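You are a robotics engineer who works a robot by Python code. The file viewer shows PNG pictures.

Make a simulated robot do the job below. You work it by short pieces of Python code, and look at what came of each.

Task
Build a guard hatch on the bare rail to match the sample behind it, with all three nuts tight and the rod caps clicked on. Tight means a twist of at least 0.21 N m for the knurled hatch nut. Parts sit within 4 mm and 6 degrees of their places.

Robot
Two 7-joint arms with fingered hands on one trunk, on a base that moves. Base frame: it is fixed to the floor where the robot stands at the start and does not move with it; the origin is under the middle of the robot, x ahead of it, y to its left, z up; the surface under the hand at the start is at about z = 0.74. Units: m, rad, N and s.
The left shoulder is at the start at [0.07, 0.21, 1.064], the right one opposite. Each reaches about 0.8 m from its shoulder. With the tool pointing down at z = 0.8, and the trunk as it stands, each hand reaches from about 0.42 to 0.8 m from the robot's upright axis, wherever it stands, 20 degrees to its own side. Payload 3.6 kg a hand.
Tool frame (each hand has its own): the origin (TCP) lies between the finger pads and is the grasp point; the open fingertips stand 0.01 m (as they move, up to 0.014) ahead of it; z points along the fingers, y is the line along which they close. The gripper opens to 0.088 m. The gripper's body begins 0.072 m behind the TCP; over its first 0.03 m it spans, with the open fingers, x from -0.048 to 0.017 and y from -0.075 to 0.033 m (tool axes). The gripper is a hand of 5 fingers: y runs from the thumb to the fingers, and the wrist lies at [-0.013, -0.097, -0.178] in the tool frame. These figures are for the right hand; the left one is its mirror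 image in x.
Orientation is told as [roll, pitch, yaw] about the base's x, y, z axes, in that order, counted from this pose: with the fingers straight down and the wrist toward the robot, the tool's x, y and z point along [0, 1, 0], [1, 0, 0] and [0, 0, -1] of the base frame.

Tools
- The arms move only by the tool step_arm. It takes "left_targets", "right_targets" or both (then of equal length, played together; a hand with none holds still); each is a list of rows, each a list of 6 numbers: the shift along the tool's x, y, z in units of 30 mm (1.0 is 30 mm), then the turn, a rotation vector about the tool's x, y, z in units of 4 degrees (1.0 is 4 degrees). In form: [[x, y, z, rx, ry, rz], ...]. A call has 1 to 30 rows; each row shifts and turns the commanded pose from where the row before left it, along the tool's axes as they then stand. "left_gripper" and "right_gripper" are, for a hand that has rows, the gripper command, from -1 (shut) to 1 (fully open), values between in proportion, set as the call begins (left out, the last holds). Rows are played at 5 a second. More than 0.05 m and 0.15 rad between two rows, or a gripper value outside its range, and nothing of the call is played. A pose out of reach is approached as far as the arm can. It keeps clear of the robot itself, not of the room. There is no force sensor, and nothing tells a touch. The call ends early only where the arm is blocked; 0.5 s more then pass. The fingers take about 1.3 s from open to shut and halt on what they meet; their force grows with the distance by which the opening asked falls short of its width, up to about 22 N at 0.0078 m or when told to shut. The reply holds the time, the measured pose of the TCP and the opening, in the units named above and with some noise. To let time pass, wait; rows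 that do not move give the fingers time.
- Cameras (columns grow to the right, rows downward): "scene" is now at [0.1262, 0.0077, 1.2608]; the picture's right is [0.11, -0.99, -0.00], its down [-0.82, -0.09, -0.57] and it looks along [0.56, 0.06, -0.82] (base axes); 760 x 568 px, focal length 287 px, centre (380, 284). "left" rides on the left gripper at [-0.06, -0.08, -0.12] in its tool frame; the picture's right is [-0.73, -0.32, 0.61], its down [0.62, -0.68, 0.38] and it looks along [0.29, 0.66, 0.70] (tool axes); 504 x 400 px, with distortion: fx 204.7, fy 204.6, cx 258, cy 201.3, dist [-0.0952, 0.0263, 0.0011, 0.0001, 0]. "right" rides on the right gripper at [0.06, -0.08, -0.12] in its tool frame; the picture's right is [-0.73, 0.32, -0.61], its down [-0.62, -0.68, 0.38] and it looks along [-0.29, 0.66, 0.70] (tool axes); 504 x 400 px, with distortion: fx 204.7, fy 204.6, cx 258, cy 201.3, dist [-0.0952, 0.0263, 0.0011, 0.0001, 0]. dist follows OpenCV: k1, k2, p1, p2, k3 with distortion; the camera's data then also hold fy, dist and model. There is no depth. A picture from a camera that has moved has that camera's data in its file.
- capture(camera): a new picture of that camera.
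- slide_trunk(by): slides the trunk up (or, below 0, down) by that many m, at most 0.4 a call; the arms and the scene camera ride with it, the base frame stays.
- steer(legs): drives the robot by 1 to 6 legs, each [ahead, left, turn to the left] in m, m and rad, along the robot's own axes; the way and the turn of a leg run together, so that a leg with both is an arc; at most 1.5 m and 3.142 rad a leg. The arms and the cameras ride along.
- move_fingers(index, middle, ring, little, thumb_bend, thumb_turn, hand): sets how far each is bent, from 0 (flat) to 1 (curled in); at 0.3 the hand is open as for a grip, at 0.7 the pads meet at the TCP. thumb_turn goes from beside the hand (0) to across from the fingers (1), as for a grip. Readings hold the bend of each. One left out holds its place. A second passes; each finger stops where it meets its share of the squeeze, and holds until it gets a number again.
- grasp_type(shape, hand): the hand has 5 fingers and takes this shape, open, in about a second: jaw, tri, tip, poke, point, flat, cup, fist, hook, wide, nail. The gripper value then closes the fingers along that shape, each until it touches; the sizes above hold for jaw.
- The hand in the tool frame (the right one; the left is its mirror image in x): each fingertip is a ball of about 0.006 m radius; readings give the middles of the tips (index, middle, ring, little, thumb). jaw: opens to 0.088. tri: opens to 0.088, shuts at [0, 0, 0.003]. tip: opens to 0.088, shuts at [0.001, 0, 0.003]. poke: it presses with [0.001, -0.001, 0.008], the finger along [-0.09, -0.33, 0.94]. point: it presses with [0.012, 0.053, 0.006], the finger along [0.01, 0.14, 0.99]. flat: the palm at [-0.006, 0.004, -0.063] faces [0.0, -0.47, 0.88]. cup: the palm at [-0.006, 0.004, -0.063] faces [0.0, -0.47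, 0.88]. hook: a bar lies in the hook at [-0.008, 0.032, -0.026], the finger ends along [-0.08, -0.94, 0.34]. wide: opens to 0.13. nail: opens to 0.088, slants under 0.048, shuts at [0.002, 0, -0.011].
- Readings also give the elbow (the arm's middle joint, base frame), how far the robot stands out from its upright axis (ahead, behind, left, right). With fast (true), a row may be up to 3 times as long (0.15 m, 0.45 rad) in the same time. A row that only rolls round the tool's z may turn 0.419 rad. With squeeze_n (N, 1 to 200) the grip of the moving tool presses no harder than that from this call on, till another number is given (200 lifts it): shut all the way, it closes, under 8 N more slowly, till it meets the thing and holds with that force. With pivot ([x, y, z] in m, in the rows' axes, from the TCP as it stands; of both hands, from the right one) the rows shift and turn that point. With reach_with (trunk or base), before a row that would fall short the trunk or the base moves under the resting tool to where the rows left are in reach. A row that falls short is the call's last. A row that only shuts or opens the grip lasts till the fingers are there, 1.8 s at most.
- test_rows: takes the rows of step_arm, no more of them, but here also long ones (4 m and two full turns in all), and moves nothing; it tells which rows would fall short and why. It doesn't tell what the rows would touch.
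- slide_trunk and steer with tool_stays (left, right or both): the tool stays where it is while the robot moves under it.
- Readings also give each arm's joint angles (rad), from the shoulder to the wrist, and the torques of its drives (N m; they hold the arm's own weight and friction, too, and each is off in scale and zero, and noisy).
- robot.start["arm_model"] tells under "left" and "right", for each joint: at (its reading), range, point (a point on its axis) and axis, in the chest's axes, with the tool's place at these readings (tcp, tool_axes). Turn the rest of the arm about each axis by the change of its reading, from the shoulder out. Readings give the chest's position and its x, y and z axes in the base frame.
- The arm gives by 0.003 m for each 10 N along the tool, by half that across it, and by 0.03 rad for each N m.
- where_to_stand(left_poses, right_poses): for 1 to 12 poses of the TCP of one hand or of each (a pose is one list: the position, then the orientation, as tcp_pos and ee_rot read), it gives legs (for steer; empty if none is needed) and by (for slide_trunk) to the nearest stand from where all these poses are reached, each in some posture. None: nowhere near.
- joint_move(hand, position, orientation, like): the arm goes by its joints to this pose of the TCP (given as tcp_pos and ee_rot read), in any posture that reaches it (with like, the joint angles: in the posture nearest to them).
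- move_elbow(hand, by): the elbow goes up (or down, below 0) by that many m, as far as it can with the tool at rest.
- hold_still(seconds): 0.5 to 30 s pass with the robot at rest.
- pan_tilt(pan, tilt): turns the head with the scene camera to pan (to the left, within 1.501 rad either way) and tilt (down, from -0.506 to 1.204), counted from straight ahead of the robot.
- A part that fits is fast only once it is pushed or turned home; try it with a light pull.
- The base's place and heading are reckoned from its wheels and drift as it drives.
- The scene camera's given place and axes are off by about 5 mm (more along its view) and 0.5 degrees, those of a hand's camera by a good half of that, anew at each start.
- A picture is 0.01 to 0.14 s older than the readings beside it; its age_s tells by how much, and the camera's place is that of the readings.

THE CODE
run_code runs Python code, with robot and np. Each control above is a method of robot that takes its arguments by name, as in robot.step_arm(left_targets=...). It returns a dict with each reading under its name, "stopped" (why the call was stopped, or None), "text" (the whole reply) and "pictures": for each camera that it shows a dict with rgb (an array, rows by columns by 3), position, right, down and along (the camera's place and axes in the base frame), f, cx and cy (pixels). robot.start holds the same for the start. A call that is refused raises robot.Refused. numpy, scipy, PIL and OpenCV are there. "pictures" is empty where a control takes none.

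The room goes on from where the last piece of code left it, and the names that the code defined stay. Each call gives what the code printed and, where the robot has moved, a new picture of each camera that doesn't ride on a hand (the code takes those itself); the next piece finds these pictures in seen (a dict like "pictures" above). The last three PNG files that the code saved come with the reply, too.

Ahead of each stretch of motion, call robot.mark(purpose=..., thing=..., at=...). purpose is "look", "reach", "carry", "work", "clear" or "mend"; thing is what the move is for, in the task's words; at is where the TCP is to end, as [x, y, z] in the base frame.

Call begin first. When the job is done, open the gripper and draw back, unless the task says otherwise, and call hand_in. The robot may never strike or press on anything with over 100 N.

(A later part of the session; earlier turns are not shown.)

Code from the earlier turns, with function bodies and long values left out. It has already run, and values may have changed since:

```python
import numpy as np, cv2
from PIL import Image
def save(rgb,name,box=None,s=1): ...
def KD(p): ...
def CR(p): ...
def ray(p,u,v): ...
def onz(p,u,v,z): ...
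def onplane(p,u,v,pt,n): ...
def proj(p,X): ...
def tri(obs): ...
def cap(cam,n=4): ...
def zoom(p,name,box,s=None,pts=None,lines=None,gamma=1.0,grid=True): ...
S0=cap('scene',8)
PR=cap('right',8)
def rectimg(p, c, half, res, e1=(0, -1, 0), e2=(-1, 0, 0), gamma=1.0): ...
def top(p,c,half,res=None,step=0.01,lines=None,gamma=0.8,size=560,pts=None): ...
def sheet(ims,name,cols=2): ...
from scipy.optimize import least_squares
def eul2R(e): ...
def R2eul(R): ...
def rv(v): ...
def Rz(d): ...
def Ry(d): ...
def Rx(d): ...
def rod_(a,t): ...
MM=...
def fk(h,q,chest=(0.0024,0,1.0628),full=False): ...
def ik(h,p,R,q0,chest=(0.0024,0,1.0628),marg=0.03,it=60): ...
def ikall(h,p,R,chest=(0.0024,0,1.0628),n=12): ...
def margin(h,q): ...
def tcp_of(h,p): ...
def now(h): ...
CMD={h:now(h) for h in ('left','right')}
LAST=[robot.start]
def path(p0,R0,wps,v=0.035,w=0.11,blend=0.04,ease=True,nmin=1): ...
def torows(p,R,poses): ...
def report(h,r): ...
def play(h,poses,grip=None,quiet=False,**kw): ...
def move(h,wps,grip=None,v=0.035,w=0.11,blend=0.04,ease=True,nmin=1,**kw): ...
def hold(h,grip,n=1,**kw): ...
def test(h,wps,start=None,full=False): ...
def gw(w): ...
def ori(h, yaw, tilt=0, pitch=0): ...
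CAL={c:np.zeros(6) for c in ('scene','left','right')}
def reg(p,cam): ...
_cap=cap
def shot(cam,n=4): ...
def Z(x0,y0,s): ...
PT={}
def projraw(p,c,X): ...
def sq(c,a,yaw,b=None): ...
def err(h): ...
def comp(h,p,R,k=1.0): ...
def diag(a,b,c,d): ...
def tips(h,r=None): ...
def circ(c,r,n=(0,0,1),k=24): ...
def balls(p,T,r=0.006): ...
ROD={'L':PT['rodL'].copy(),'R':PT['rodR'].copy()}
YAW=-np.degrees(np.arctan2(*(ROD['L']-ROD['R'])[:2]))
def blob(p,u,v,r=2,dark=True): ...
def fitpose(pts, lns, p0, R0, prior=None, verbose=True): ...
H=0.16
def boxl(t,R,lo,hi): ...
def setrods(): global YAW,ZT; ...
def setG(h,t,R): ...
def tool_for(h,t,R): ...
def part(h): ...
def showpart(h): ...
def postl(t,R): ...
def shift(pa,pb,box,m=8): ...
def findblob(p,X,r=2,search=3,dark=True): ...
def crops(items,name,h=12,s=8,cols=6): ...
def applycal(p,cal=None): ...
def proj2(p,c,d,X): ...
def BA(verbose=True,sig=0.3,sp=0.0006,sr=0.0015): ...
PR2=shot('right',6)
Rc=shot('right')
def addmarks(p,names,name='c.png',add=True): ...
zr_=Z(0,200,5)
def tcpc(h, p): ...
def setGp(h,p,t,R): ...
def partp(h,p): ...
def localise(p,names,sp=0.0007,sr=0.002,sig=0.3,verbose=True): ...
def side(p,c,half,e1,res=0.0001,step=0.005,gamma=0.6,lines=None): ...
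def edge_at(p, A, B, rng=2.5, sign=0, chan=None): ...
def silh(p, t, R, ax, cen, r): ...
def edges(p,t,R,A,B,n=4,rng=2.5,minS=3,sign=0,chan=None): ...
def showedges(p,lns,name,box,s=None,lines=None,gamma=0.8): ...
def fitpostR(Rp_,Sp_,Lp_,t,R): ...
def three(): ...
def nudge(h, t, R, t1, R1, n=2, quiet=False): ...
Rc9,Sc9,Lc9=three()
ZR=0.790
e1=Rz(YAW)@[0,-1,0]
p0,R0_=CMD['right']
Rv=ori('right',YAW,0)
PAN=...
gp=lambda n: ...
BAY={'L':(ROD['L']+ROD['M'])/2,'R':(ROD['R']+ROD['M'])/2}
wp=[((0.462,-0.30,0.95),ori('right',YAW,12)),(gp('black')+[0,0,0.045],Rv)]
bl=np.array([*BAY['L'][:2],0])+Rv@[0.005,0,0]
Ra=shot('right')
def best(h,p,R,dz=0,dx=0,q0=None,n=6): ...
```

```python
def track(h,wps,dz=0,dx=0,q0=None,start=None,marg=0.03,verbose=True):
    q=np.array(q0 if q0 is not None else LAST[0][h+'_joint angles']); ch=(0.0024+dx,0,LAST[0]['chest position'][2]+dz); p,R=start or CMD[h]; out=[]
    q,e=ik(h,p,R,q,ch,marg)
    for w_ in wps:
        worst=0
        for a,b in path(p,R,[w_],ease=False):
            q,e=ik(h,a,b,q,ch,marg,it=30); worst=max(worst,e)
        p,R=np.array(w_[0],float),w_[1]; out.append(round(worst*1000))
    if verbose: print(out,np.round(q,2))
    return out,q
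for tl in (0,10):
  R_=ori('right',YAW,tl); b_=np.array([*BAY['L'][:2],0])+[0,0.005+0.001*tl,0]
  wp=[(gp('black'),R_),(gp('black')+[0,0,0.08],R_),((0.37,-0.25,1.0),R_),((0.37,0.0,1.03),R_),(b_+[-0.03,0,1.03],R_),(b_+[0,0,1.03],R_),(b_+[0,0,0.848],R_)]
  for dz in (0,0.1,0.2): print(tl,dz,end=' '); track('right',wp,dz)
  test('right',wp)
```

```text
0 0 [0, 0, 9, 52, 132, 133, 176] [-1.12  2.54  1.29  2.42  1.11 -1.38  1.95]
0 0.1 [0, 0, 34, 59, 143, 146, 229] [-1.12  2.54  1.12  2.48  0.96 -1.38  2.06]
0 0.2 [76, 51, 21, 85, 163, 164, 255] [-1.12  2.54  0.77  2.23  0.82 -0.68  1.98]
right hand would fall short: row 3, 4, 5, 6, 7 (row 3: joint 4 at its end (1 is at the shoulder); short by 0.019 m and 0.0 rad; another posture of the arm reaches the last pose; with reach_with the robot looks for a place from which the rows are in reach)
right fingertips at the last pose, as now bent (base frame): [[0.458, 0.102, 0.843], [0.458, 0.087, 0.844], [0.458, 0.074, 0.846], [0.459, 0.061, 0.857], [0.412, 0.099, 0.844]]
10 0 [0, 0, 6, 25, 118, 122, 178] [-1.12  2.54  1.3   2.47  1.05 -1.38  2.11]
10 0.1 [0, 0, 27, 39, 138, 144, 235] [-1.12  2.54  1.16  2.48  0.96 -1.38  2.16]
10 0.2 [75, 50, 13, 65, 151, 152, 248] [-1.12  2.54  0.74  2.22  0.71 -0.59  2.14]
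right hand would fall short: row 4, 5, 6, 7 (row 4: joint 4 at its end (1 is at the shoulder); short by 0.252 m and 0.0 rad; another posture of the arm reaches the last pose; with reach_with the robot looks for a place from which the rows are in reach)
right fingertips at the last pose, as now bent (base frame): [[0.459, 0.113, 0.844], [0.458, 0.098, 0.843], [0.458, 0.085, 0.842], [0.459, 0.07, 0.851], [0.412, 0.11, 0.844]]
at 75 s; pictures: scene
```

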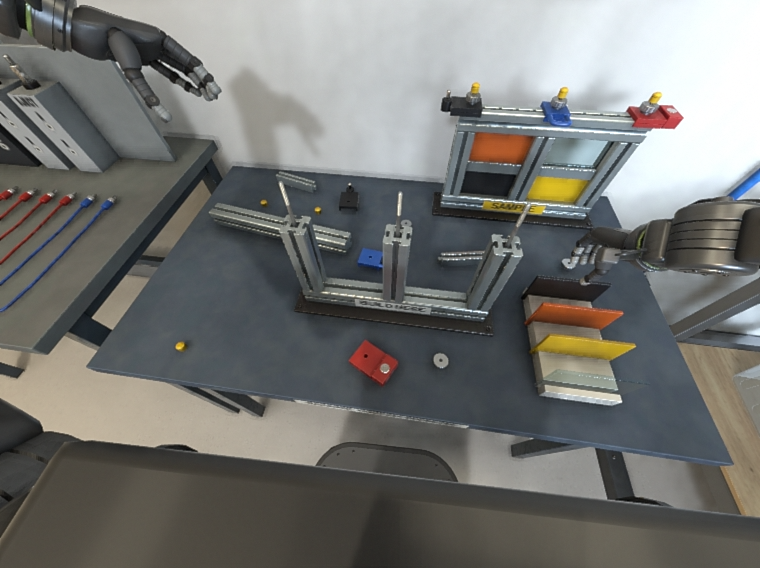

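```python
def ikc(h,p,R,q,ch,marg=0.03,it=25,k=0.15):
    # one step along a path, pushing joints away from their ends
    m=MM[h]; lo,hi=m['rng'][:,0],m['rng'][:,1]
    P_,R_,pts,axs=fk(h,q,ch,True); J=np.vstack([np.cross(axs,P_-pts).T,0.3*axs.T]); n=np.linalg.svd(J)[2][-1]
    g=np.exp(-(q-lo)/0.2)-np.exp(-(hi-q)/0.2); q=q+n*np.clip(n@g*1.0,-k,k)
    return ik(h,p,R,q,ch,marg,it)
def trackb(h,wps,base,q0,start):
    ch=(0.0024+base[0],base[1],1.0635+base[2]); p,R=start; q=np.array(q0,float); out=[];mg=[]
    for w_ in wps:
        worst=0;m_=9
        for a,b in path(p,R,[w_],ease=False,v=0.04,w=0.15):
            q,e=ikc(h,a,b,q,ch); worst=max(worst,e); m_=min(m_,margin(h,q))
        p,R=np.array(w_[0],float),w_[1]; out.append(round(worst*1000)); mg.append(round(m_,2))
    return out,mg,q
br=np.array([*BAY['R'][:2],0])+Rv@[0.005,0,0]
up=np.array([0,0,1.])
def cyc(n,b,zlow): return [(gp(n)+0.09*up,Rv),(gp(n),Rv),(gp(n)+0.09*up,Rv),((0.44,-0.22,1.10),Rv),(b+1.10*up,Rv),(b+zlow*up,Rv),(b+1.06*up,Rv),((0.44,-0.22,1.06),Rv)]
q0=LAST[0]['right_joint angles']
for base in [(0,0.12,0),(0,0.2,0),(0,0.2,0.1),(-0.05,0.2,0),(-0.05,0.15,0.08),(-0.08,0.2,0.08),(0,0.27,0.08),(-0.05,0.27,0.05),(0,0.2,0.2)]:
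    st=(CMD['right'][0]+np.array(base),Rv)
    o,mg,q=trackb('right',cyc('black',bl,0.848)+cyc('yellow',br,0.848)+cyc('clear',br,0.94),base,q0,st)
    print(base,max(o),mg)
print(robot.where_to_stand(right_poses=[[*map(float,p),*map(float,R2eul(Rv))] for p in (gp('black'),gp('clear'),bl+1.1*up,bl+0.848*up,br+1.1*up,br+0.848*up)])['text'])
```

```text
(0, 0.12, 0) 61 [np.float64(0.35), np.float64(0.48), np.float64(0.51), np.float64(0.35), np.float64(0.03), np.float64(0.03), np.float64(0.03), np.float64(0.03), np.float64(0.17), np.float64(0.19), np.float64(0.19), np.float64(0.2), np.float64(0.12), np.float64(0.09), np.float64(0.09), np.float64(0.22), np.float64(0.05), np.float64(0.05), np.float64(0.05), np.float64(0.07), np.float64(0.12), np.float64(0.11), np.float64(0.14), np.float64(0.23)]
(0, 0.2, 0) 0 [np.float64(0.36), np.float64(0.65), np.float64(0.63), np.float64(0.38), np.float64(0.03), np.float64(0.03), np.float64(0.03), np.float64(0.19), np.float64(0.29), np.float64(0.45), np.float64(0.45), np.float64(0.23), np.float64(0.22), np.float64(0.11), np.float64(0.11), np.float64(0.29), np.float64(0.28), np.float64(0.31), np.float64(0.28), np.float64(0.2), np.float64(0.22), np.float64(0.13), np.float64(0.16), np.float64(0.29)]
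(0, 0.2, 0.1) 160 [np.float64(0.11), np.float64(0.2), np.float64(0.2), np.float64(0.03), np.float64(0.03), np.float64(0.03), np.float64(0.03), np.float64(0.03), np.float64(0.03), np.float64(0.36), np.float64(0.28), np.float64(0.04), np.float64(0.04), np.float64(0.08), np.float64(0.11), np.float64(0.2), np.float64(0.32), np.float64(0.41), np.float64(0.37), np.float64(0.03), np.float64(0.03), np.float64(0.03), np.float64(0.11), np.float64(0.2)]
(-0.05, 0.2, 0) 7 [np.float64(0.34), np.float64(0.42), np.float64(0.54), np.float64(0.39), np.float64(0.03), np.float64(0.03), np.float64(0.03), np.float64(0.14), np.float64(0.16), np.float64(0.57), np.float64(0.57), np.float64(0.17), np.float64(0.21), np.float64(0.26), np.float64(0.3), np.float64(0.32), np.float64(0.26), np.float64(0.42), np.float64(0.42), np.float64(0.17), np.float64(0.21), np.float64(0.26), np.float64(0.34), np.float64(0.32)]
(-0.05, 0.15, 0.08) 188 [np.float64(0.37), np.float64(0.09), np.float64(0.03), np.float64(0.03), np.float64(0.03), np.float64(0.03), np.float64(0.03), np.float64(0.08), np.float64(0.11), np.float64(0.39), np.float64(0.31), np.float64(0.2), np.float64(0.26), np.float64(0.04), np.float64(0.13), np.float64(0.35), np.float64(0.03), np.float64(0.3), np.float64(0.21), np.float64(0.14), np.float64(0.22), np.float64(0.27), np.float64(0.27), np.float64(0.35)]
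(-0.08, 0.2, 0.08) 54 [np.float64(0.27), np.float64(0.03), np.float64(0.1), np.float64(0.28), np.float64(0.03), np.float64(0.03), np.float64(0.03), np.float64(0.13), np.float64(0.25), np.float64(0.44), np.float64(0.39), np.float64(0.31), np.float64(0.32), np.float64(0.07), np.float64(0.21), np.float64(0.44), np.float64(0.04), np.float64(0.35), np.float64(0.27), np.float64(0.22), np.float64(0.31), np.float64(0.33), np.float64(0.34), np.float64(0.45)]
(0, 0.27, 0.08) 7 [np.float64(0.33), np.float64(0.08), np.float64(0.39), np.float64(0.38), np.float64(0.13), np.float64(0.03), np.float64(0.08), np.float64(0.03), np.float64(0.05), np.float64(0.36), np.float64(0.26), np.float64(0.03), np.float64(0.03), np.float64(0.19), np.float64(0.2), np.float64(0.33), np.float64(0.44), np.float64(0.49), np.float64(0.44), np.float64(0.31), np.float64(0.31), np.float64(0.2), np.float64(0.2), np.float64(0.33)]
(-0.05, 0.27, 0.05) 0 [np.float64(0.34), np.float64(0.03), np.float64(0.18), np.float64(0.44), np.float64(0.09), np.float64(0.06), np.float64(0.08), np.float64(0.3), np.float64(0.03), np.float64(0.34), np.float64(0.28), np.float64(0.1), np.float64(0.11), np.float64(0.33), np.float64(0.38), np.float64(0.42), np.float64(0.39), np.float64(0.56), np.float64(0.52), np.float64(0.23), np.float64(0.34), np.float64(0.38), np.float64(0.38), np.float64(0.42)]
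(0, 0.2, 0.2) 120 [np.float64(0.14), np.float64(0.03), np.float64(0.03), np.float64(0.04), np.float64(0.03), np.float64(0.03), np.float64(0.03), np.float64(0.12), np.float64(0.43), np.float64(0.71), np.float64(0.64), np.float64(0.41), np.float64(0.03), np.float64(0.11), np.float64(0.11), np.float64(0.16), np.float64(0.39), np.float64(0.03), np.float64(0.42), np.float64(0.03), np.float64(0.03), np.float64(0.07), np.float64(0.11), np.float64(0.16)]
legs: []
by: 0.2
at 75 s; pictures: scene
```

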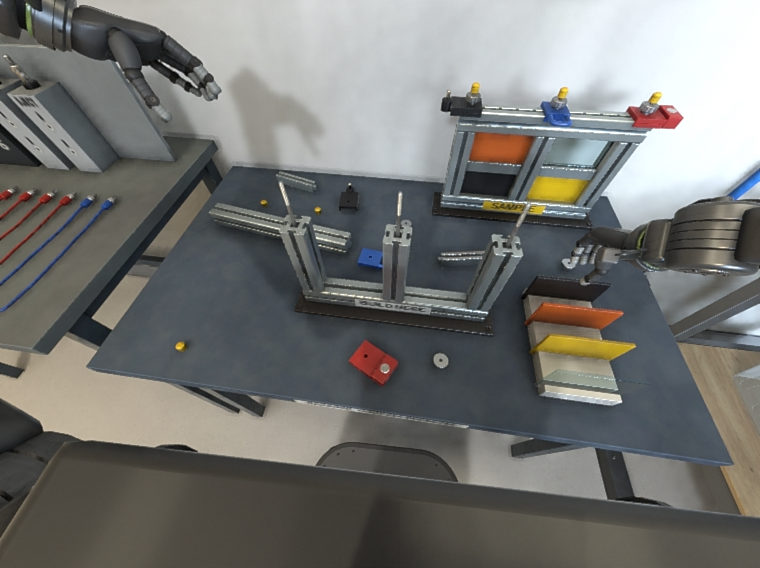

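```python
def elb(h,q,dz,dx=0,dy=0): return fk(h,q,(0.0024+dx,dy,1.0635+dz),True)[2][3]
for dz in (0.15,0.2,0.25,0.3):
    ch=(0.0024,0,1.0635+dz)
    q,e=ik('right',gp('black'),Rv,[0.3,0.8,-0.8,1.8,0.3,-0.9,1.1],ch,0.3)
    o,mg,q2=trackb('right',cyc('black',bl,0.848)+cyc('yellow',br,0.848)+cyc('clear',br,0.94),(0,0,dz),q,(gp('black'),Rv))
    print(dz,np.round(q,2),o,[float(a) for a in mg])
    for p in (bl+1.1*up,bl+1.03*up,bl+0.848*up,br+1.03*up,br+0.848*up):
        m_,q=best('right',p,Rv,dz,q0=np.array([1.5,0.0,-1.8,1.8,1.0,-1.1,2.0])); print('   ',m_,np.round(q,2),elb('right',q,dz))
```

```text
0.15 [ 0.31  1.1  -0.79  1.91  0.46 -0.9   0.94] [0, 0, 0, 0, 0, 0, 0, 0, 7, 0, 0, 11, 0, 0, 0, 0, 41, 18, 36, 44, 0, 0, 0, 0] [0.36, 0.42, 0.38, 0.03, 0.04, 0.2, 0.17, 0.12, 0.03, 0.1, 0.04, 0.03, 0.03, 0.21, 0.16, 0.12, 0.03, 0.03, 0.03, 0.03, 0.03, 0.22, 0.22, 0.12]
    0.2 [ 2.25 -0.03 -1.96  1.84  1.51 -1.21  1.9 ] [ 0.3149 -0.1756  1.3976]
    0.2 [ 2.1  -0.07 -2.03  1.86  1.33 -1.2   2.04] [ 0.3389 -0.1621  1.3563]
    0.2 [ 1.61 -0.17 -2.23  1.66  0.88 -1.2   2.21] [ 0.3693 -0.1372  1.2081]
    0.2 [ 2.12  0.46 -2.14  2.29  1.09 -1.21  1.99] [ 0.3213 -0.3243  1.3509]
    0.2 [ 1.64  0.33 -2.34  2.08  0.57 -1.21  2.23] [ 0.3679 -0.2892  1.2161]
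0.2 [ 0.27  1.01 -0.82  1.77  0.37 -0.8   0.95] [0, 0, 0, 0, 0, 0, 0, 0, 0, 0, 0, 0, 0, 0, 0, 0, 18, 0, 4, 24, 0, 0, 0, 0] [0.45, 0.5, 0.46, 0.03, 0.03, 0.2, 0.13, 0.13, 0.07, 0.23, 0.15, 0.03, 0.03, 0.16, 0.13, 0.12, 0.03, 0.1, 0.03, 0.03, 0.03, 0.16, 0.2, 0.12]
    0.2 [ 2.15 -0.06 -2.01  1.86  1.38 -1.2   2.  ] [ 0.332  -0.1657  1.4198]
    0.2 [ 1.98 -0.1  -2.09  1.84  1.2  -1.2   2.12] [ 0.3535 -0.1531  1.3702]
    0.2 [ 1.44 -0.16 -2.25  1.55  0.76 -1.2   2.18] [ 0.3643 -0.1386  1.2072]
    0.2 [ 2.    0.42 -2.21  2.28  0.93 -1.21  2.09] [ 0.3404 -0.3127  1.3702]
    0.2 [ 1.47  0.34 -2.32  1.96  0.45 -1.21  2.2 ] [ 0.3632 -0.2911  1.2146]
0.25 [ 0.25  0.91 -0.85  1.6   0.29 -0.7   0.95] [0, 0, 0, 0, 0, 0, 0, 0, 0, 0, 0, 0, 0, 0, 0, 0, 0, 0, 0, 1, 0, 0, 0, 0] [0.54, 0.6, 0.54, 0.03, 0.03, 0.2, 0.1, 0.16, 0.14, 0.37, 0.28, 0.1, 0.03, 0.12, 0.1, 0.15, 0.07, 0.26, 0.16, 0.03, 0.03, 0.12, 0.15, 0.15]
    0.2 [ 2.03 -0.09 -2.07  1.85  1.25 -1.2   2.09] [ 0.3482 -0.1567  1.435 ]
    0.2 [ 1.85 -0.14 -2.15  1.8   1.07 -1.2   2.17] [ 0.3635 -0.1448  1.381 ]
    0.2 [ 1.25 -0.14 -2.22  1.39  0.62 -1.19  2.12] [ 0.3495 -0.1433  1.2025]
    0.2 [ 1.88  0.37 -2.28  2.23  0.78 -1.21  2.16] [ 0.3557 -0.3015  1.3846]
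    0.2 [ 1.32  0.32 -2.3   1.81  0.35 -1.18  2.18] [ 0.3535 -0.2869  1.2206]
0.3 [ 0.25  0.8  -0.88  1.4   0.23 -0.57  0.95] [0, 0, 0, 0, 0, 0, 0, 0, 0, 0, 0, 0, 0, 0, 0, 0, 0, 0, 0, 0, 0, 0, 0, 0] [0.63, 0.7, 0.64, 0.03, 0.03, 0.21, 0.06, 0.17, 0.23, 0.54, 0.44, 0.16, 0.03, 0.1, 0.07, 0.2, 0.18, 0.43, 0.33, 0.12, 0.03, 0.1, 0.12, 0.2]
    0.2 [ 1.9  -0.12 -2.13  1.82  1.12 -1.2   2.15] [ 0.3601 -0.1479  1.4471]
    0.2 [ 1.71 -0.16 -2.21  1.73  0.96 -1.2   2.21] [ 0.3688 -0.139   1.3879]
    0.2 [ 1.12 -0.19 -2.27  1.2   0.56 -1.1   2.11] [ 0.3294 -0.1309  1.2176]
    0.2 [ 1.74  0.34 -2.32  2.15  0.64 -1.21  2.22] [ 0.3654 -0.2924  1.3947]
    0.35 [-0.02  0.1  -0.58  1.64 -0.34 -1.06  0.73] [ 0.0886 -0.2263  1.0566]
at 75 s; pictures: none, as the robot has not moved
```

```python
PAN['black']+=[0.0002,-0.0006,0]
r=move('right',[comp('right',gp('black'),Rv)],v=0.02)
Ra=shot('right')
r=hold('right',-1); print(r['right_fingertips'])
Rb=shot('right')
robot.mark(purpose='carry',thing='black panel',at=[0.437,0.099,0.848])
p0,R0_=CMD['right']
r=move('right',[(p0+[0,0,0.035],R0_)],v=0.012,quiet=True)
Rb2=shot('right')
ims=[]
for p in (Ra,Rb,Rb2):
    zoom(p,'a.png',(120,140,330,330),s=3,gamma=0.6); ims.append(Image.open('a.png').copy())
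sheet(ims,'a.png',3); report('right',r); print(r['right_fingertips'])
```

```text
right t=76.1 stop: None p [ 0.4699 -0.3117  0.8105] err mm [-1.4 -0.6  0.2] rot err deg [-0.11  0.06 -0.1 ] w 0.0327 bend [0.54, 0.55, 0.54, 0.54, 0.55, 1.0]
    q [-0.681, 2.157, 0.169, 2.183, 0.71, -0.62, 1.607] tau [11.94, 7.25, 7.02, -0.57, -0.4, -0.08, 0.11] elbow [0.2019, -0.4628, 1.1825] chest z 1.0639
right t=78.1 stop: None p [ 0.4693 -0.3119  0.811 ] err mm [-2.1 -0.8  0.7] rot err deg [-0.09  0.05  0.16] w 0.0002 bend [0.69, 0.71, 0.71, 0.71, 0.67, 1.0]
    q [-0.681, 2.155, 0.169, 2.183, 0.71, -0.616, 1.602] tau [11.86, 7.3, 5.88, 0.21, 0.12, 0.09, 0.14] elbow [0.2019, -0.4628, 1.1825] chest z 1.0635
[[0.0051, 0.0033, 0.0044], [-0.0103, 0.004, 0.0023], [-0.0228, 0.0029, 0.0007], [-0.036, 0.0018, -0.0099], [0.0006, -0.01, 0.004]]
right t=79.6 stop: None p [ 0.4708 -0.3107  0.8453] err mm [-0.6  0.3 -0. ] rot err deg [-0.07  0.15 -0.09] w 0.0002 bend [0.68, 0.71, 0.71, 0.72, 0.67, 1.0]
    q [-0.529, 2.208, 0.099, 2.208, 0.859, -0.585, 1.529] tau [13.06, 9.25, 7.04, -1.15, -0.28, 0.13, -0.01] elbow [0.1853, -0.4545, 1.2079] chest z 1.0635
[[0.0045, 0.0041, 0.0043], [-0.0093, 0.0027, 0.001], [-0.0224, 0.0017, -0.0001], [-0.0368, 0.0004, -0.0111], [0.0005, -0.009, 0.0016]]
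at 80 s; pictures: scene, a.png
```

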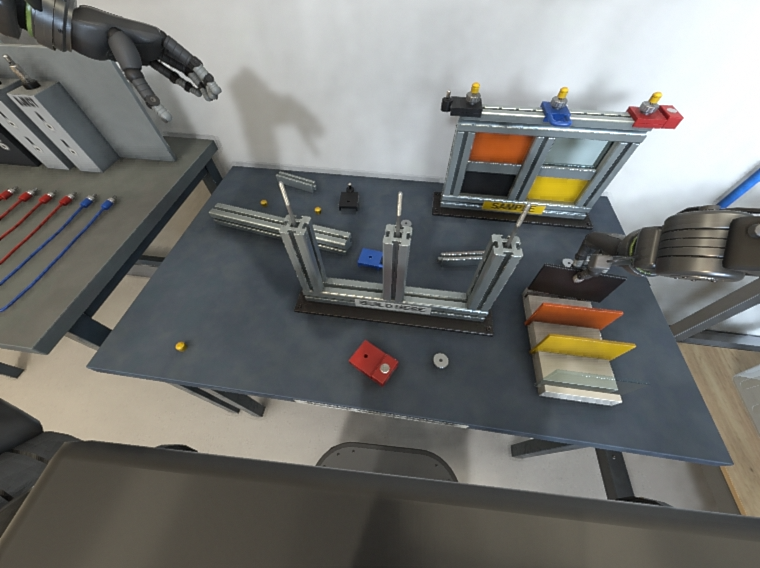

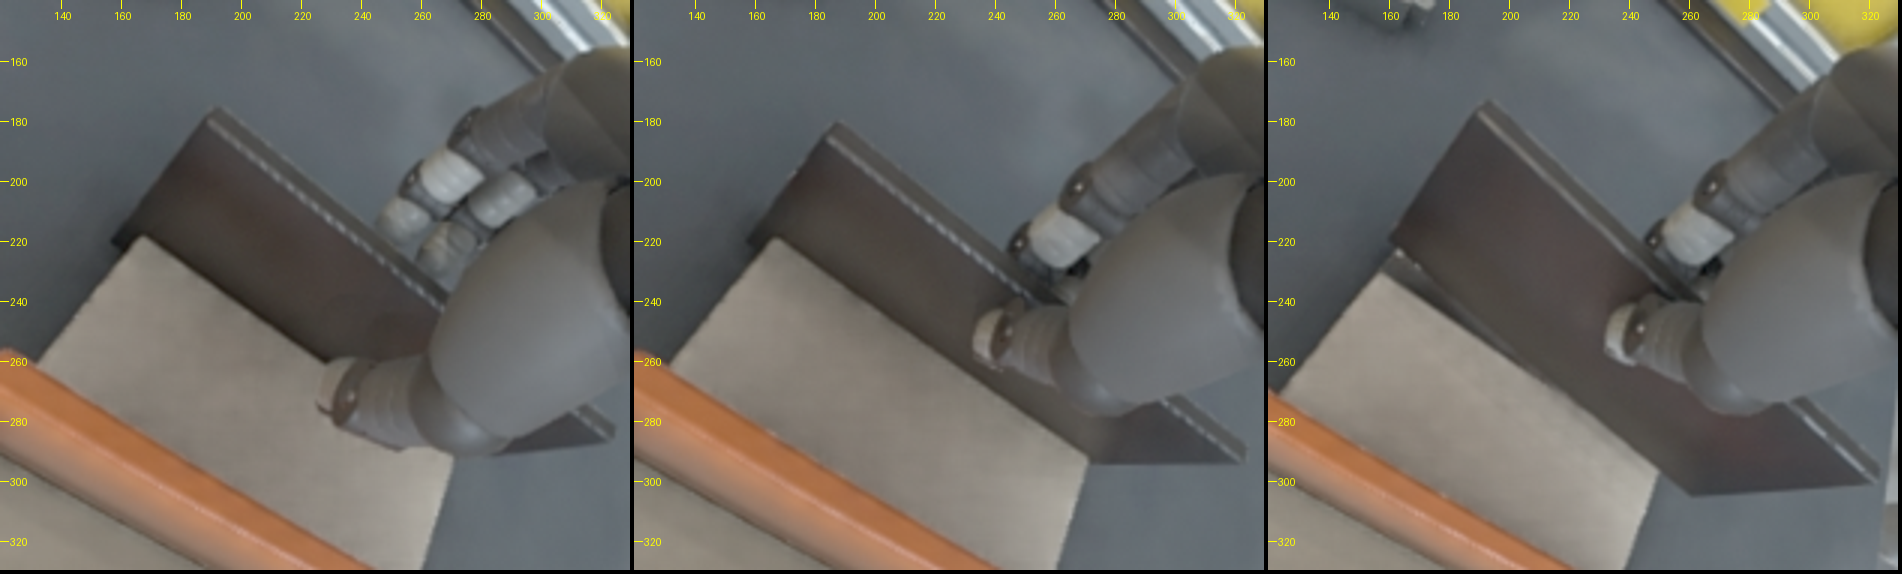

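```python
r=move('right',[((0.47,-0.305,1.0),Rv),((0.445,-0.26,1.11),Rv)],blend=0.05)
b0={h:now(h) for h in CMD}
r=robot.steer(legs=[[0.0,0.25,0.0]],tool_stays='left'); LAST[0]=r
print(r['text'])
for h in CMD: print(h,b0[h][0],now(h)[0],CMD[h][0])
```

```text
right t=82.2 stop: None p [ 0.4445 -0.2596  1.1107] err mm [-0.5  0.4  0.7] rot err deg [0.03 0.04 0.01] w 0.0002 bend [0.67, 0.71, 0.71, 0.72, 0.67, 1.0]
    q [0.005, 2.334, 0.412, 2.058, 1.967, -1.023, 0.812] tau [7.94, 7.51, 6.35, -2.88, -0.43, 0.62, 0.07] elbow [0.0936, -0.424, 1.2876] chest z 1.0637
time_s: 88.2
left_tcp_pos: [0.5303, 0.3089, 1.0814]
left_ee_rot: [-0.626, -0.002, -0.38]
left_width: 0.0708
left_shape: jaw
left_bend: [0.38, 0.38, 0.39, 0.4, 0.38, 0.98]
left_fingertips: [[-0.0046, 0.0413, 0.0034], [0.0098, 0.0412, 0.004], [0.023, 0.0401, 0.0002], [0.0365, 0.0405, -0.0124], [0.0007, -0.0425, 0.0037]]
left_joint angles: [-0.81, 2.416, 1.018, 1.709, 2.396, -0.672, 0.496]
left_joint torques: [12.26, 3.04, 5.71, -3.56, 0.2, 0.5, 0.05]
left_elbow: [0.2597, 0.6458, 1.2189]
right_tcp_pos: [0.4454, -0.0111, 1.1096]
right_ee_rot: [0.002, 0.003, -0.042]
right_width: 0.0002
right_shape: jaw
right_bend: [0.68, 0.71, 0.71, 0.72, 0.67, 1.0]
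right_fingertips: [[0.0051, 0.0037, 0.0037], [-0.0096, 0.0037, 0.003], [-0.0231, 0.002, 0.0016], [-0.0356, 0.0007, -0.0101], [-0.0001, -0.009, 0.0021]]
right_joint angles: [0.01, 2.332, 0.412, 2.061, 1.967, -1.025, 0.813]
right_joint torques: [8.66, 7.68, 6.52, -2.48, -0.4, 0.58, 0.06]
right_elbow: [0.0985, -0.1731, 1.2845]
trunk travel left (down, up): [-0.6, 0.34]
robot x, y, heading: [0.0023, 0.2495, 0.0]
stands out: [0.597, 0.267, 0.472, 0.504]
chest position: [0.0047, 0.2492, 1.0634]
chest axes: [[1.0, 0.0023, -0.0023], [-0.0023, 1.0, 0.0004], [0.0023, -0.0003, 1.0]]
head pan, tilt: [0.106, 0.967]
left [0.5284 0.3087 1.0818] [0.5307 0.3093 1.0818] [0.53 0.31 1.08]
right [ 0.4445 -0.2596  1.1107] [ 0.4457 -0.0109  1.1104] [ 0.445 -0.26   1.11 ]
at 88 s; pictures: scene
```

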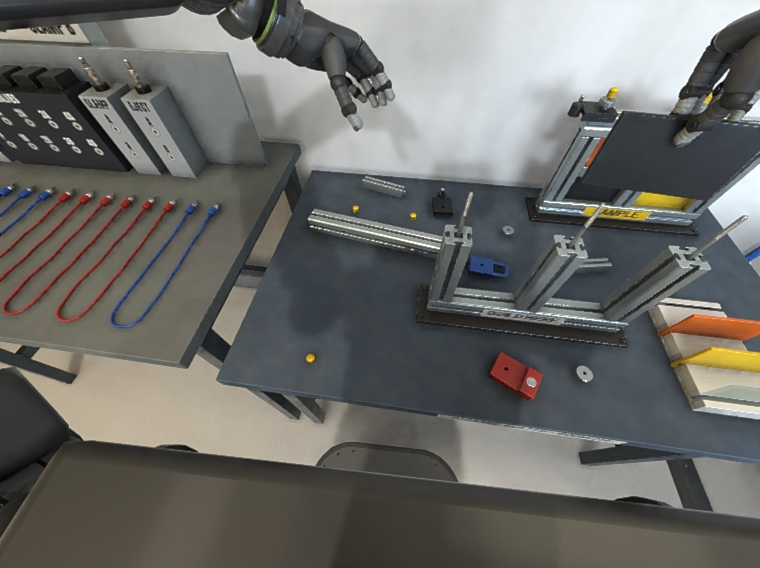

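```python
robot.mark(purpose='look',thing='bare rail and posts',at=[0.445,-0.011,1.11])
r=robot.pan_tilt(pan=-0.42,tilt=0.90); LAST[0]=r
ODO=[np.eye(3),np.zeros(3)]
def odo(p):
    p=dict(p); R=ODO[0]@CR(p); p['position']=ODO[0]@np.array(p['position'])+ODO[1]; p['right'],p['down'],p['along']=R[:,0],R[:,1],R[:,2]; return p
def now(h): return tcp_of(h,odo(robot.capture(camera=h)['pictures'][h]))
def shot(cam,n=4): return reg(odo(_cap(cam,n)),cam)
def regbase(pics,names,search=4,verbose=True):
    O=[];items=[]
    for p,nm in zip(pics,names):
        for n in nm:
            q=proj(p,PT[n])[0]
            if not (8<q[0]<p['rgb'].shape[1]-8 and 8<q[1]<p['rgb'].shape[0]-8): continue
            uv=np.array(findblob(p,PT[n],search=search,dark=(n!='pin'))); O.append((p,n,uv)); items.append((n,p,uv,q))
    c=np.array([0.45,0.0,0])
    def f(x,det=False):
        R=rv([0,0,x[2]]); r=[]
        for k,p in enumerate(pics):
            l=[o for o in O if o[0] is p]
            if not l: continue
            X=(np.array([PT[o[1]] for o in l])-c-[x[0],x[1],0])@R+c; d=x[3+6*k:9+6*k]
            r+=[((proj2(p,CAL[p['cam']],d,X)-np.array([o[2] for o in l]))/0.3).ravel()]
        if det: return np.concatenate(r)
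        return np.r_[np.concatenate(r),x[3:]/np.tile([.0005]*3+[.0012]*3,len(pics))]
    s=least_squares(f,np.zeros(3+6*len(pics)),x_scale=0.001,loss='cauchy',f_scale=2)
    x=s.x; R=rv([0,0,x[2]]); tt=c+[x[0],x[1],0]-R@c
    print('odo corr',np.round(x[:2]*1000,1),np.round(np.degrees(x[2]),2),[(o[1],round(float(e),1)) for o,e in zip(O,np.linalg.norm(f(x,True).reshape(-1,2),axis=1)*0.3)])
    ODO[0],ODO[1]=R@ODO[0],R@ODO[1]+tt
    for k,p in enumerate(pics):
        p['pos0']=R@p['pos0']+tt; p['R0']=R@p['R0']; p['d']=x[3+6*k:9+6*k]; applycal(p)
    crops(items,'c.png',h=10,s=6,cols=9)
Sx=shot('scene',6); Lx=shot('left'); Rx_=shot('right')
ALLM=['blue','black','pin','nutA','nutB','nutC','red','scrL','scrR']
regbase([Sx,Lx],[['blue','black','pin','nutA','nutC','red','scrL','scrR'],['blue','black','nutC','red','nutA','scrL','scrR2','nutB']])
def resync(h,e=(0,0,0)):
    p,R=now(h); CMD[h]=(p-np.array(e),R); print(h,CMD[h][0],np.round(np.degrees(R2eul(R)),2))
resync('right',(-0.0005,0.0004,0.0007)); resync('left',(-0.0014,0,0.0016))
save(Rx_['rgb'],'a.png',None,2.5)
```

```text
odo corr [-2.2  0.1] -0.06 [('blue', 0.1), ('black', 5.7), ('pin', 0.2), ('nutA', 5.7), ('nutC', 0.3), ('red', 0.3), ('scrL', 2.2), ('scrR', 1.0), ('blue', 0.1), ('black', 0.5), ('nutC', 0.1), ('red', 0.2), ('nutA', 0.2), ('scrL', 0.5), ('scrR2', 0.5), ('nutB', 4.4)]
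right [ 0.444  -0.0112  1.1097] [ 0.04  0.02 -2.54]
left [0.5303 0.3093 1.0802] [-35.88  -0.21 -21.79]
at 90 s; pictures: scene, c.png, a.png
```

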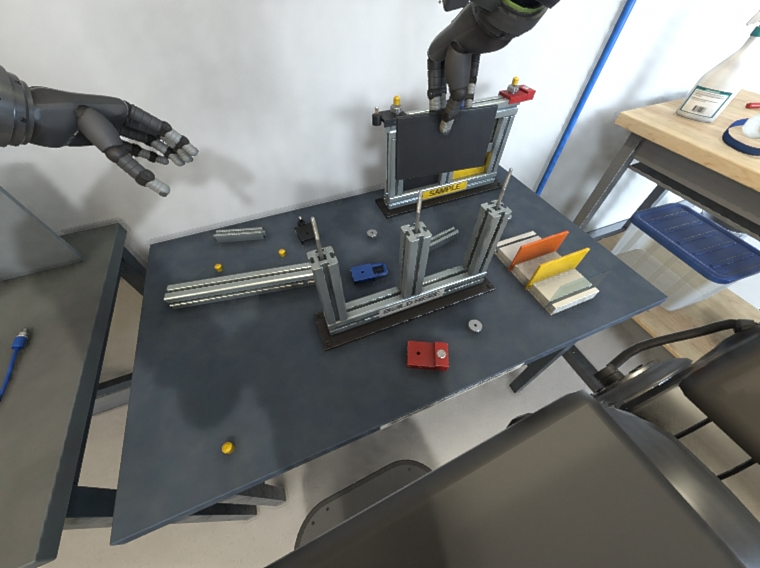

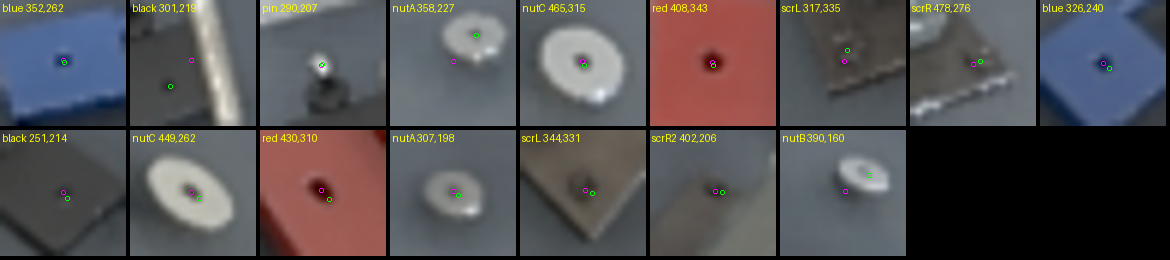

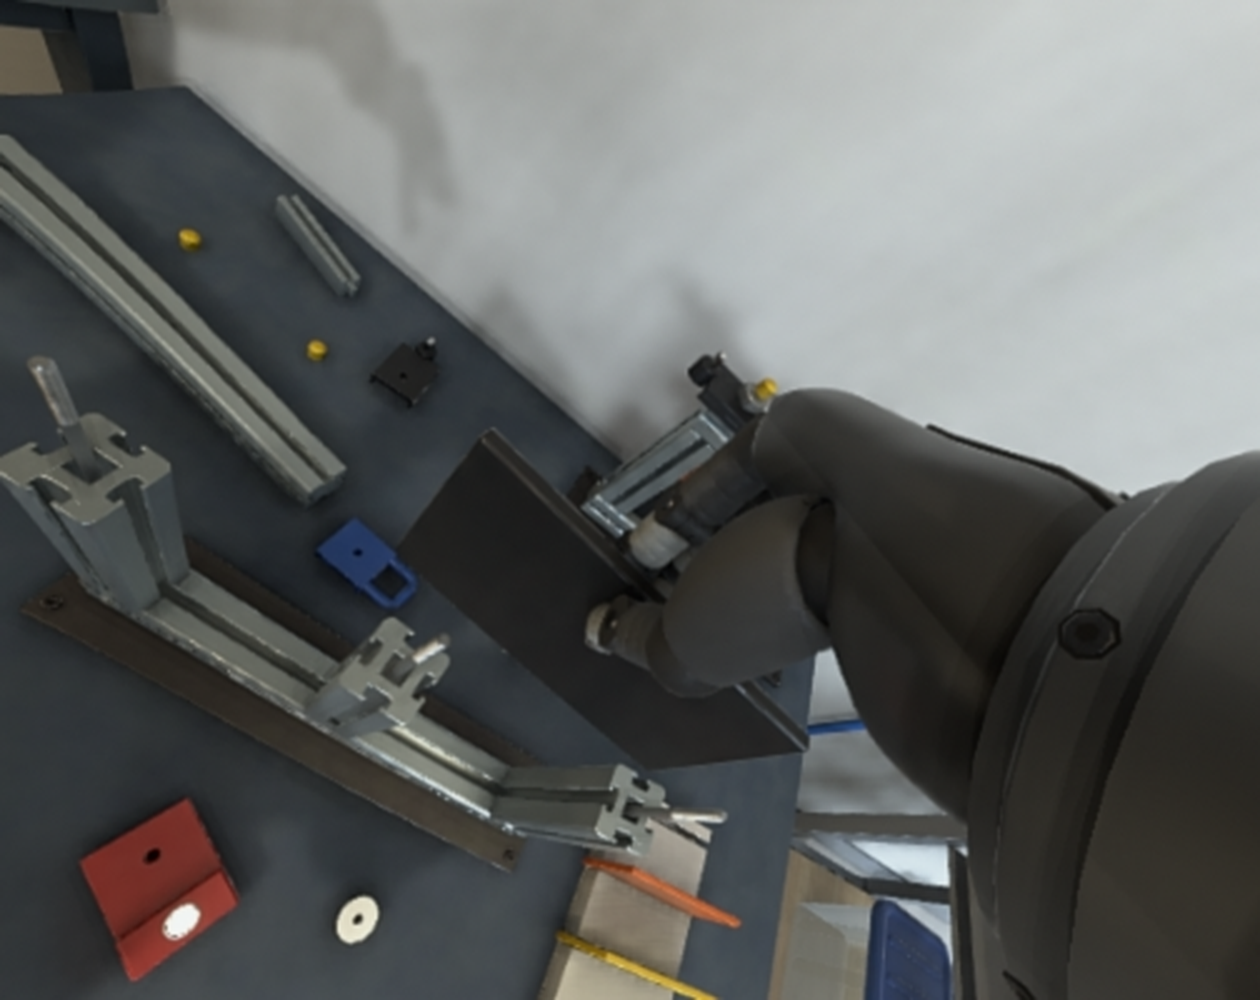

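```python
RM=['blue','black','pin','scrR','scrL','nutC','red','nutA','scrR2']
Rc=localise(shot('right'),['blue','black','pin','scrR','scrL','nutC','red'])
Sc=localise(shot('scene',6),['blue','pin','nutA','nutC','red','black'])
Lc=localise(shot('left'),['blue','black','nutC','red','nutA','scrL','scrR2'])
zoom(Rc,'a.png',(150,160,340,320),s=6,gamma=0.6); zoom(Sc,'b.png',(380,90,510,200),s=8,gamma=0.6); zoom(Lc,'c.png',(380,30,504,190),s=6,gamma=0.7)
```

```text
loc right 7 [-0.2 -0.   0.3] [-0.05 -0.01  0.02] res [0.3 0.1 0.2 0.4 0.5 0.3 0.4]
loc scene 6 [ 0.3  0.  -0.1] [ 0.01 -0.06 -0.02] res [0.1 0.2 0.1 0.1 0.1 0.3]
loc left 7 [-0.1 -0.  -0.3] [-0.01  0.05 -0.  ] res [0.1 0.4 0.1 0.2 0.2 0.5 0.5]
at 90 s; pictures: a.png, b.png, c.png
```

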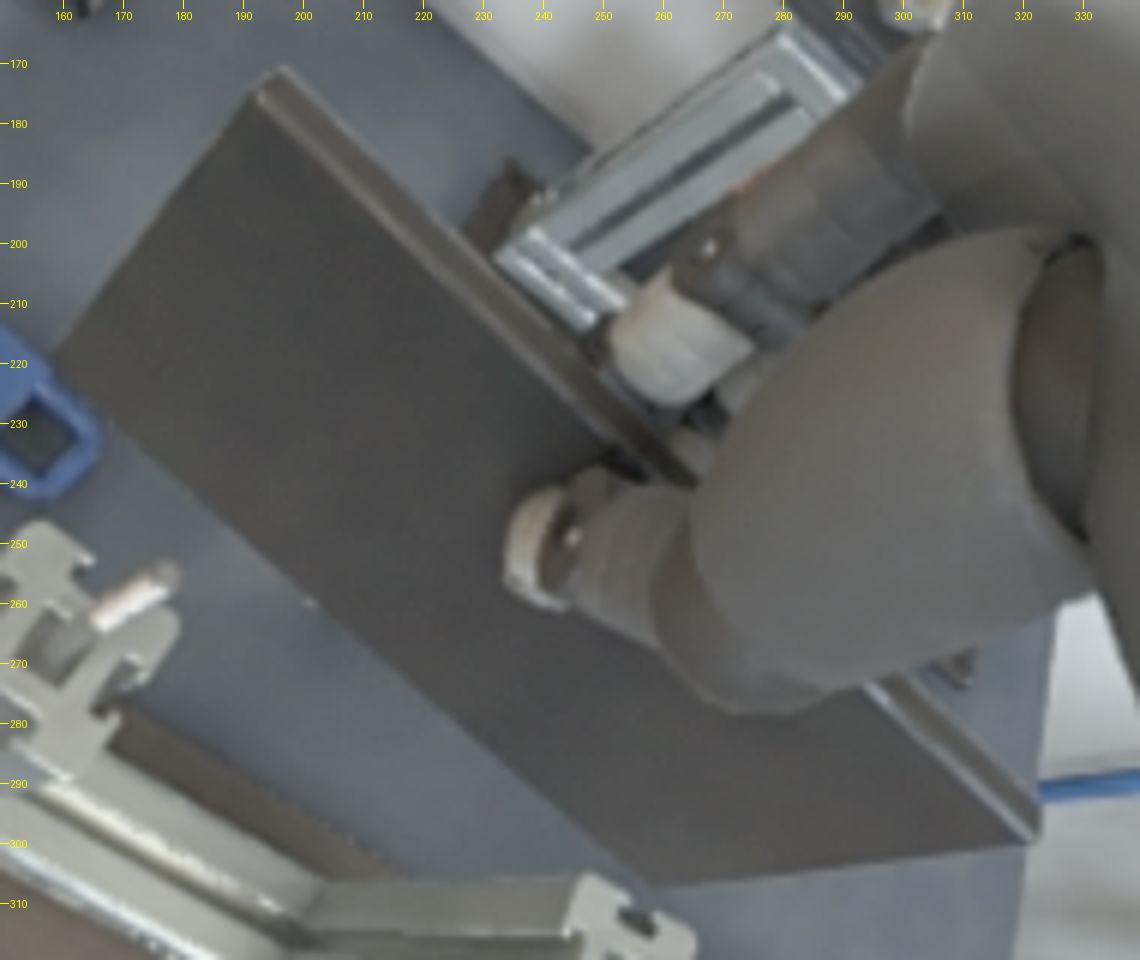

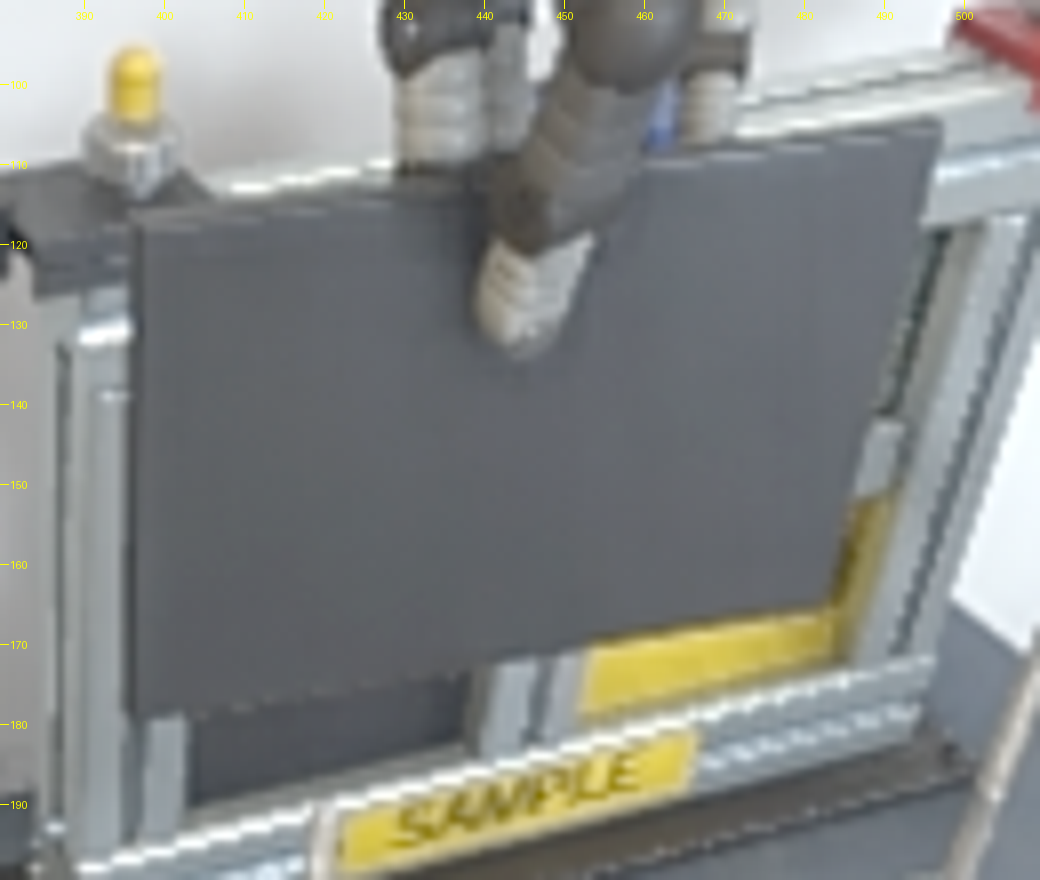

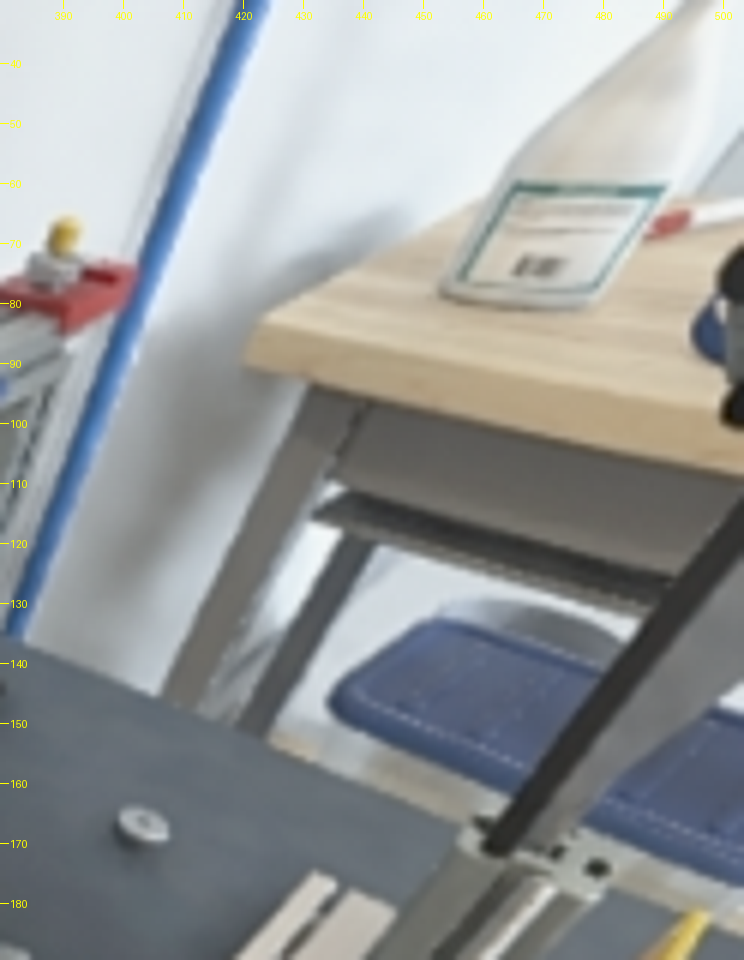

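```python
za=Z(150,160,6); zs=Z(380,90,8); zl=Z(380,30,6)
C={'TL':((255,93),(141,226)),'TR':((1030,845),(942,127)),'BR':((655,888),(828,607)),'BL':((52,362),(136,720))}
X={k:tri([(Rc,*za(*a)),(Sc,*zs(*b))]) for k,(a,b) in C.items()}
for k in X: print(k,X[k])
d=lambda a,b:np.linalg.norm(X[a][0]-X[b][0]); print(d('TL','TR'),d('BL','BR'),d('TL','BL'),d('TR','BR'))
PW,PH,PTk=0.133,0.078,0.005
def pm(k): return (-PTk/2,PW/2 if k[1]=='L' else -PW/2,PH if k[0]=='T' else 0)
pts=[(Rc,pm(k),za(*a)) for k,(a,b) in C.items()]+[(Sc,pm(k),zs(*b)) for k,(a,b) in C.items()]+[(Rc,(PTk/2,PW/2,PH),za(284,66))]
t,R=fitpose(pts,[],(0.44,-0.015,1.045),Rz(YAW))
def panl(t,R): return boxl(t,R,(-PTk/2,-PW/2,0),(PTk/2,PW/2,PH))
ln=panl(t,R)
sheet([showedges(Rc,[],'a.png',(150,160,340,320),4,ln,0.6),showedges(Lc,[],'a.png',(440,100,504,190),7,ln)],'a.png')
```

```text
TL (array([0.4479, 0.0496, 1.1246]), array([0.0003, 0.0003]))
TR (array([ 0.4258, -0.0788,  1.125 ]), array([0.0001, 0.0001]))
BR (array([ 0.4224, -0.0801,  1.0472]), array([0.0006, 0.0006]))
BL (array([0.4448, 0.0489, 1.0461]), array([0.0006, 0.0006]))
0.13037213824135102 0.13093810608333228 0.07858280233232956 0.07787125288999423
pose [ 0.4368 -0.0159  1.0457] rpy [-0.28  2.8  -9.65] sd [0.4 0.3 0.3] [0.22 0.28 0.23] 
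 res [ 0.2 -0.1  1.3 -0.1  0.7  0.1 -0.7 -0.5 -0.9  0.5  0.7  0.2 -0.4  0.4 -1.4  0.2  0.1  0.6]
at 90 s; pictures: a.png
```

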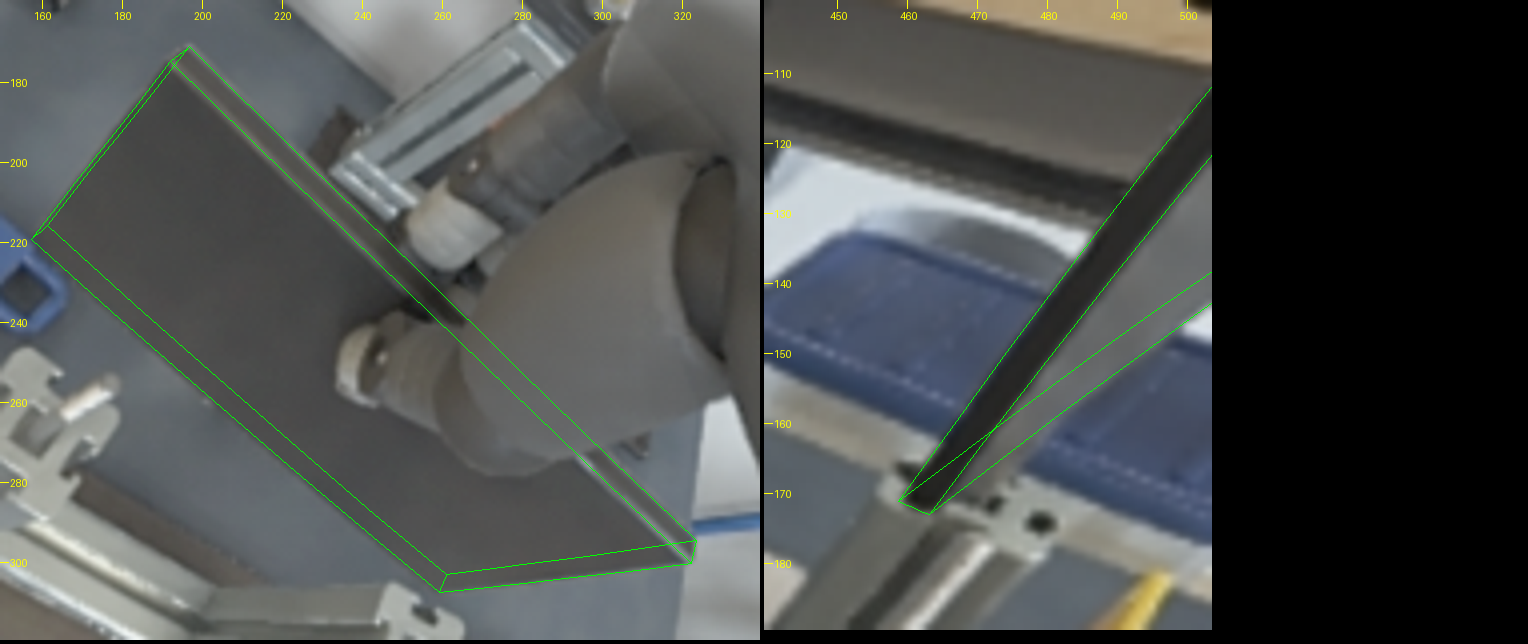

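```python
PW=0.1315
pts=[(Rc,pm(k),za(*a)) for k,(a,b) in C.items()]+[(Sc,pm(k),zs(*b)) for k,(a,b) in C.items()]+[(Rc,(PTk/2,PW/2,PH),za(284,66))]
t,R=fitpose(pts,[],t,R); setGp('right',Rc,t,R)
ZP=ZR+H
wp=[tool_for('right',[*BAY['L'][:2],z_],Rz(YAW)) for z_ in (1.043,ZP+0.008)]
r=test('right',wp+[tool_for('right',[*BAY['L'][:2],0.782],Rz(YAW))])
def three(rm=['blue','black','pin','scrR','scrL','nutC','red'],sm=['blue','pin','nutA','nutC','red','black'],lm=['blue','black','nutC','red','nutA','scrL','scrR2']):
    return localise(shot('right'),rm),localise(shot('scene',6),sm),localise(shot('left'),lm)
if 'every row' in r['text']:
    robot.mark(purpose='carry',thing='black panel',at=[0.441,0.099,0.847])
    r=move('right',wp,v=0.03,blend=0.012)
    Rc,Sc,Lc=three(); t,R=partp('right',Rc)
    ln=panl(t,R)
    zoom(Rc,'a.png',(110,150,340,340),s=5,gamma=0.6,lines=ln); zoom(Sc,'b.png',(300,150,450,280),s=7,gamma=0.7,lines=ln); zoom(Lc,'c.png',(370,150,504,300),s=7,gamma=0.7,lines=ln)
```

```text
pose [ 0.4364 -0.0155  1.0463] rpy [ -0.58   2.62 -10.01] sd [0.3 0.2 0.3] [0.19 0.25 0.2 ] 
 res [ 0.2 -0.   0.8  0.   0.1  0.2 -0.3 -0.2 -0.8  0.4  0.2 -0.1 -0.7  0.3 -1.1  0.   0.1  0.7]
every row is in reach
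right fingertips at the last pose, as now bent (base frame): [[0.445, 0.105, 0.843], [0.446, 0.091, 0.844], [0.446, 0.076, 0.845], [0.445, 0.064, 0.856], [0.433, 0.099, 0.844]]
right t=91.7 stop: None p [0.4396 0.1001 1.0234] err mm [-1.2  1.3  0.6] rot err deg [ 0.09  0.06 -0.06] w 0.0002 bend [0.68, 0.71, 0.71, 0.72, 0.67, 1.0]
    q [-0.38, 2.377, 0.749, 2.304, 1.557, -0.942, 1.33] tau [11.52, 4.72, 6.43, -2.17, -0.68, 0.25, 0.08] elbow [0.1822, -0.1598, 1.2717] chest z 1.0622
loc right 5 [-0.4 -0.7  0.1] [-0.02 -0.03 -0.04] res [0.4 0.2 0.6 0.3 0.6]
loc scene 6 [ 0.5 -0.1 -0.1] [ 0.01 -0.03 -0.03] res [0.1 0.1 1.1 0.2 0.2 0.2]
loc left 7 [-0.1 -0.  -0.3] [-0.01  0.05 -0.01] res [0.2 0.4 0.2 0.1 0.1 0.4 0.5]
part [0.4359 0.0944 0.9588] [ 0.07  0.03 -2.58]
at 92 s; pictures: scene, a.png, b.png, c.png
```

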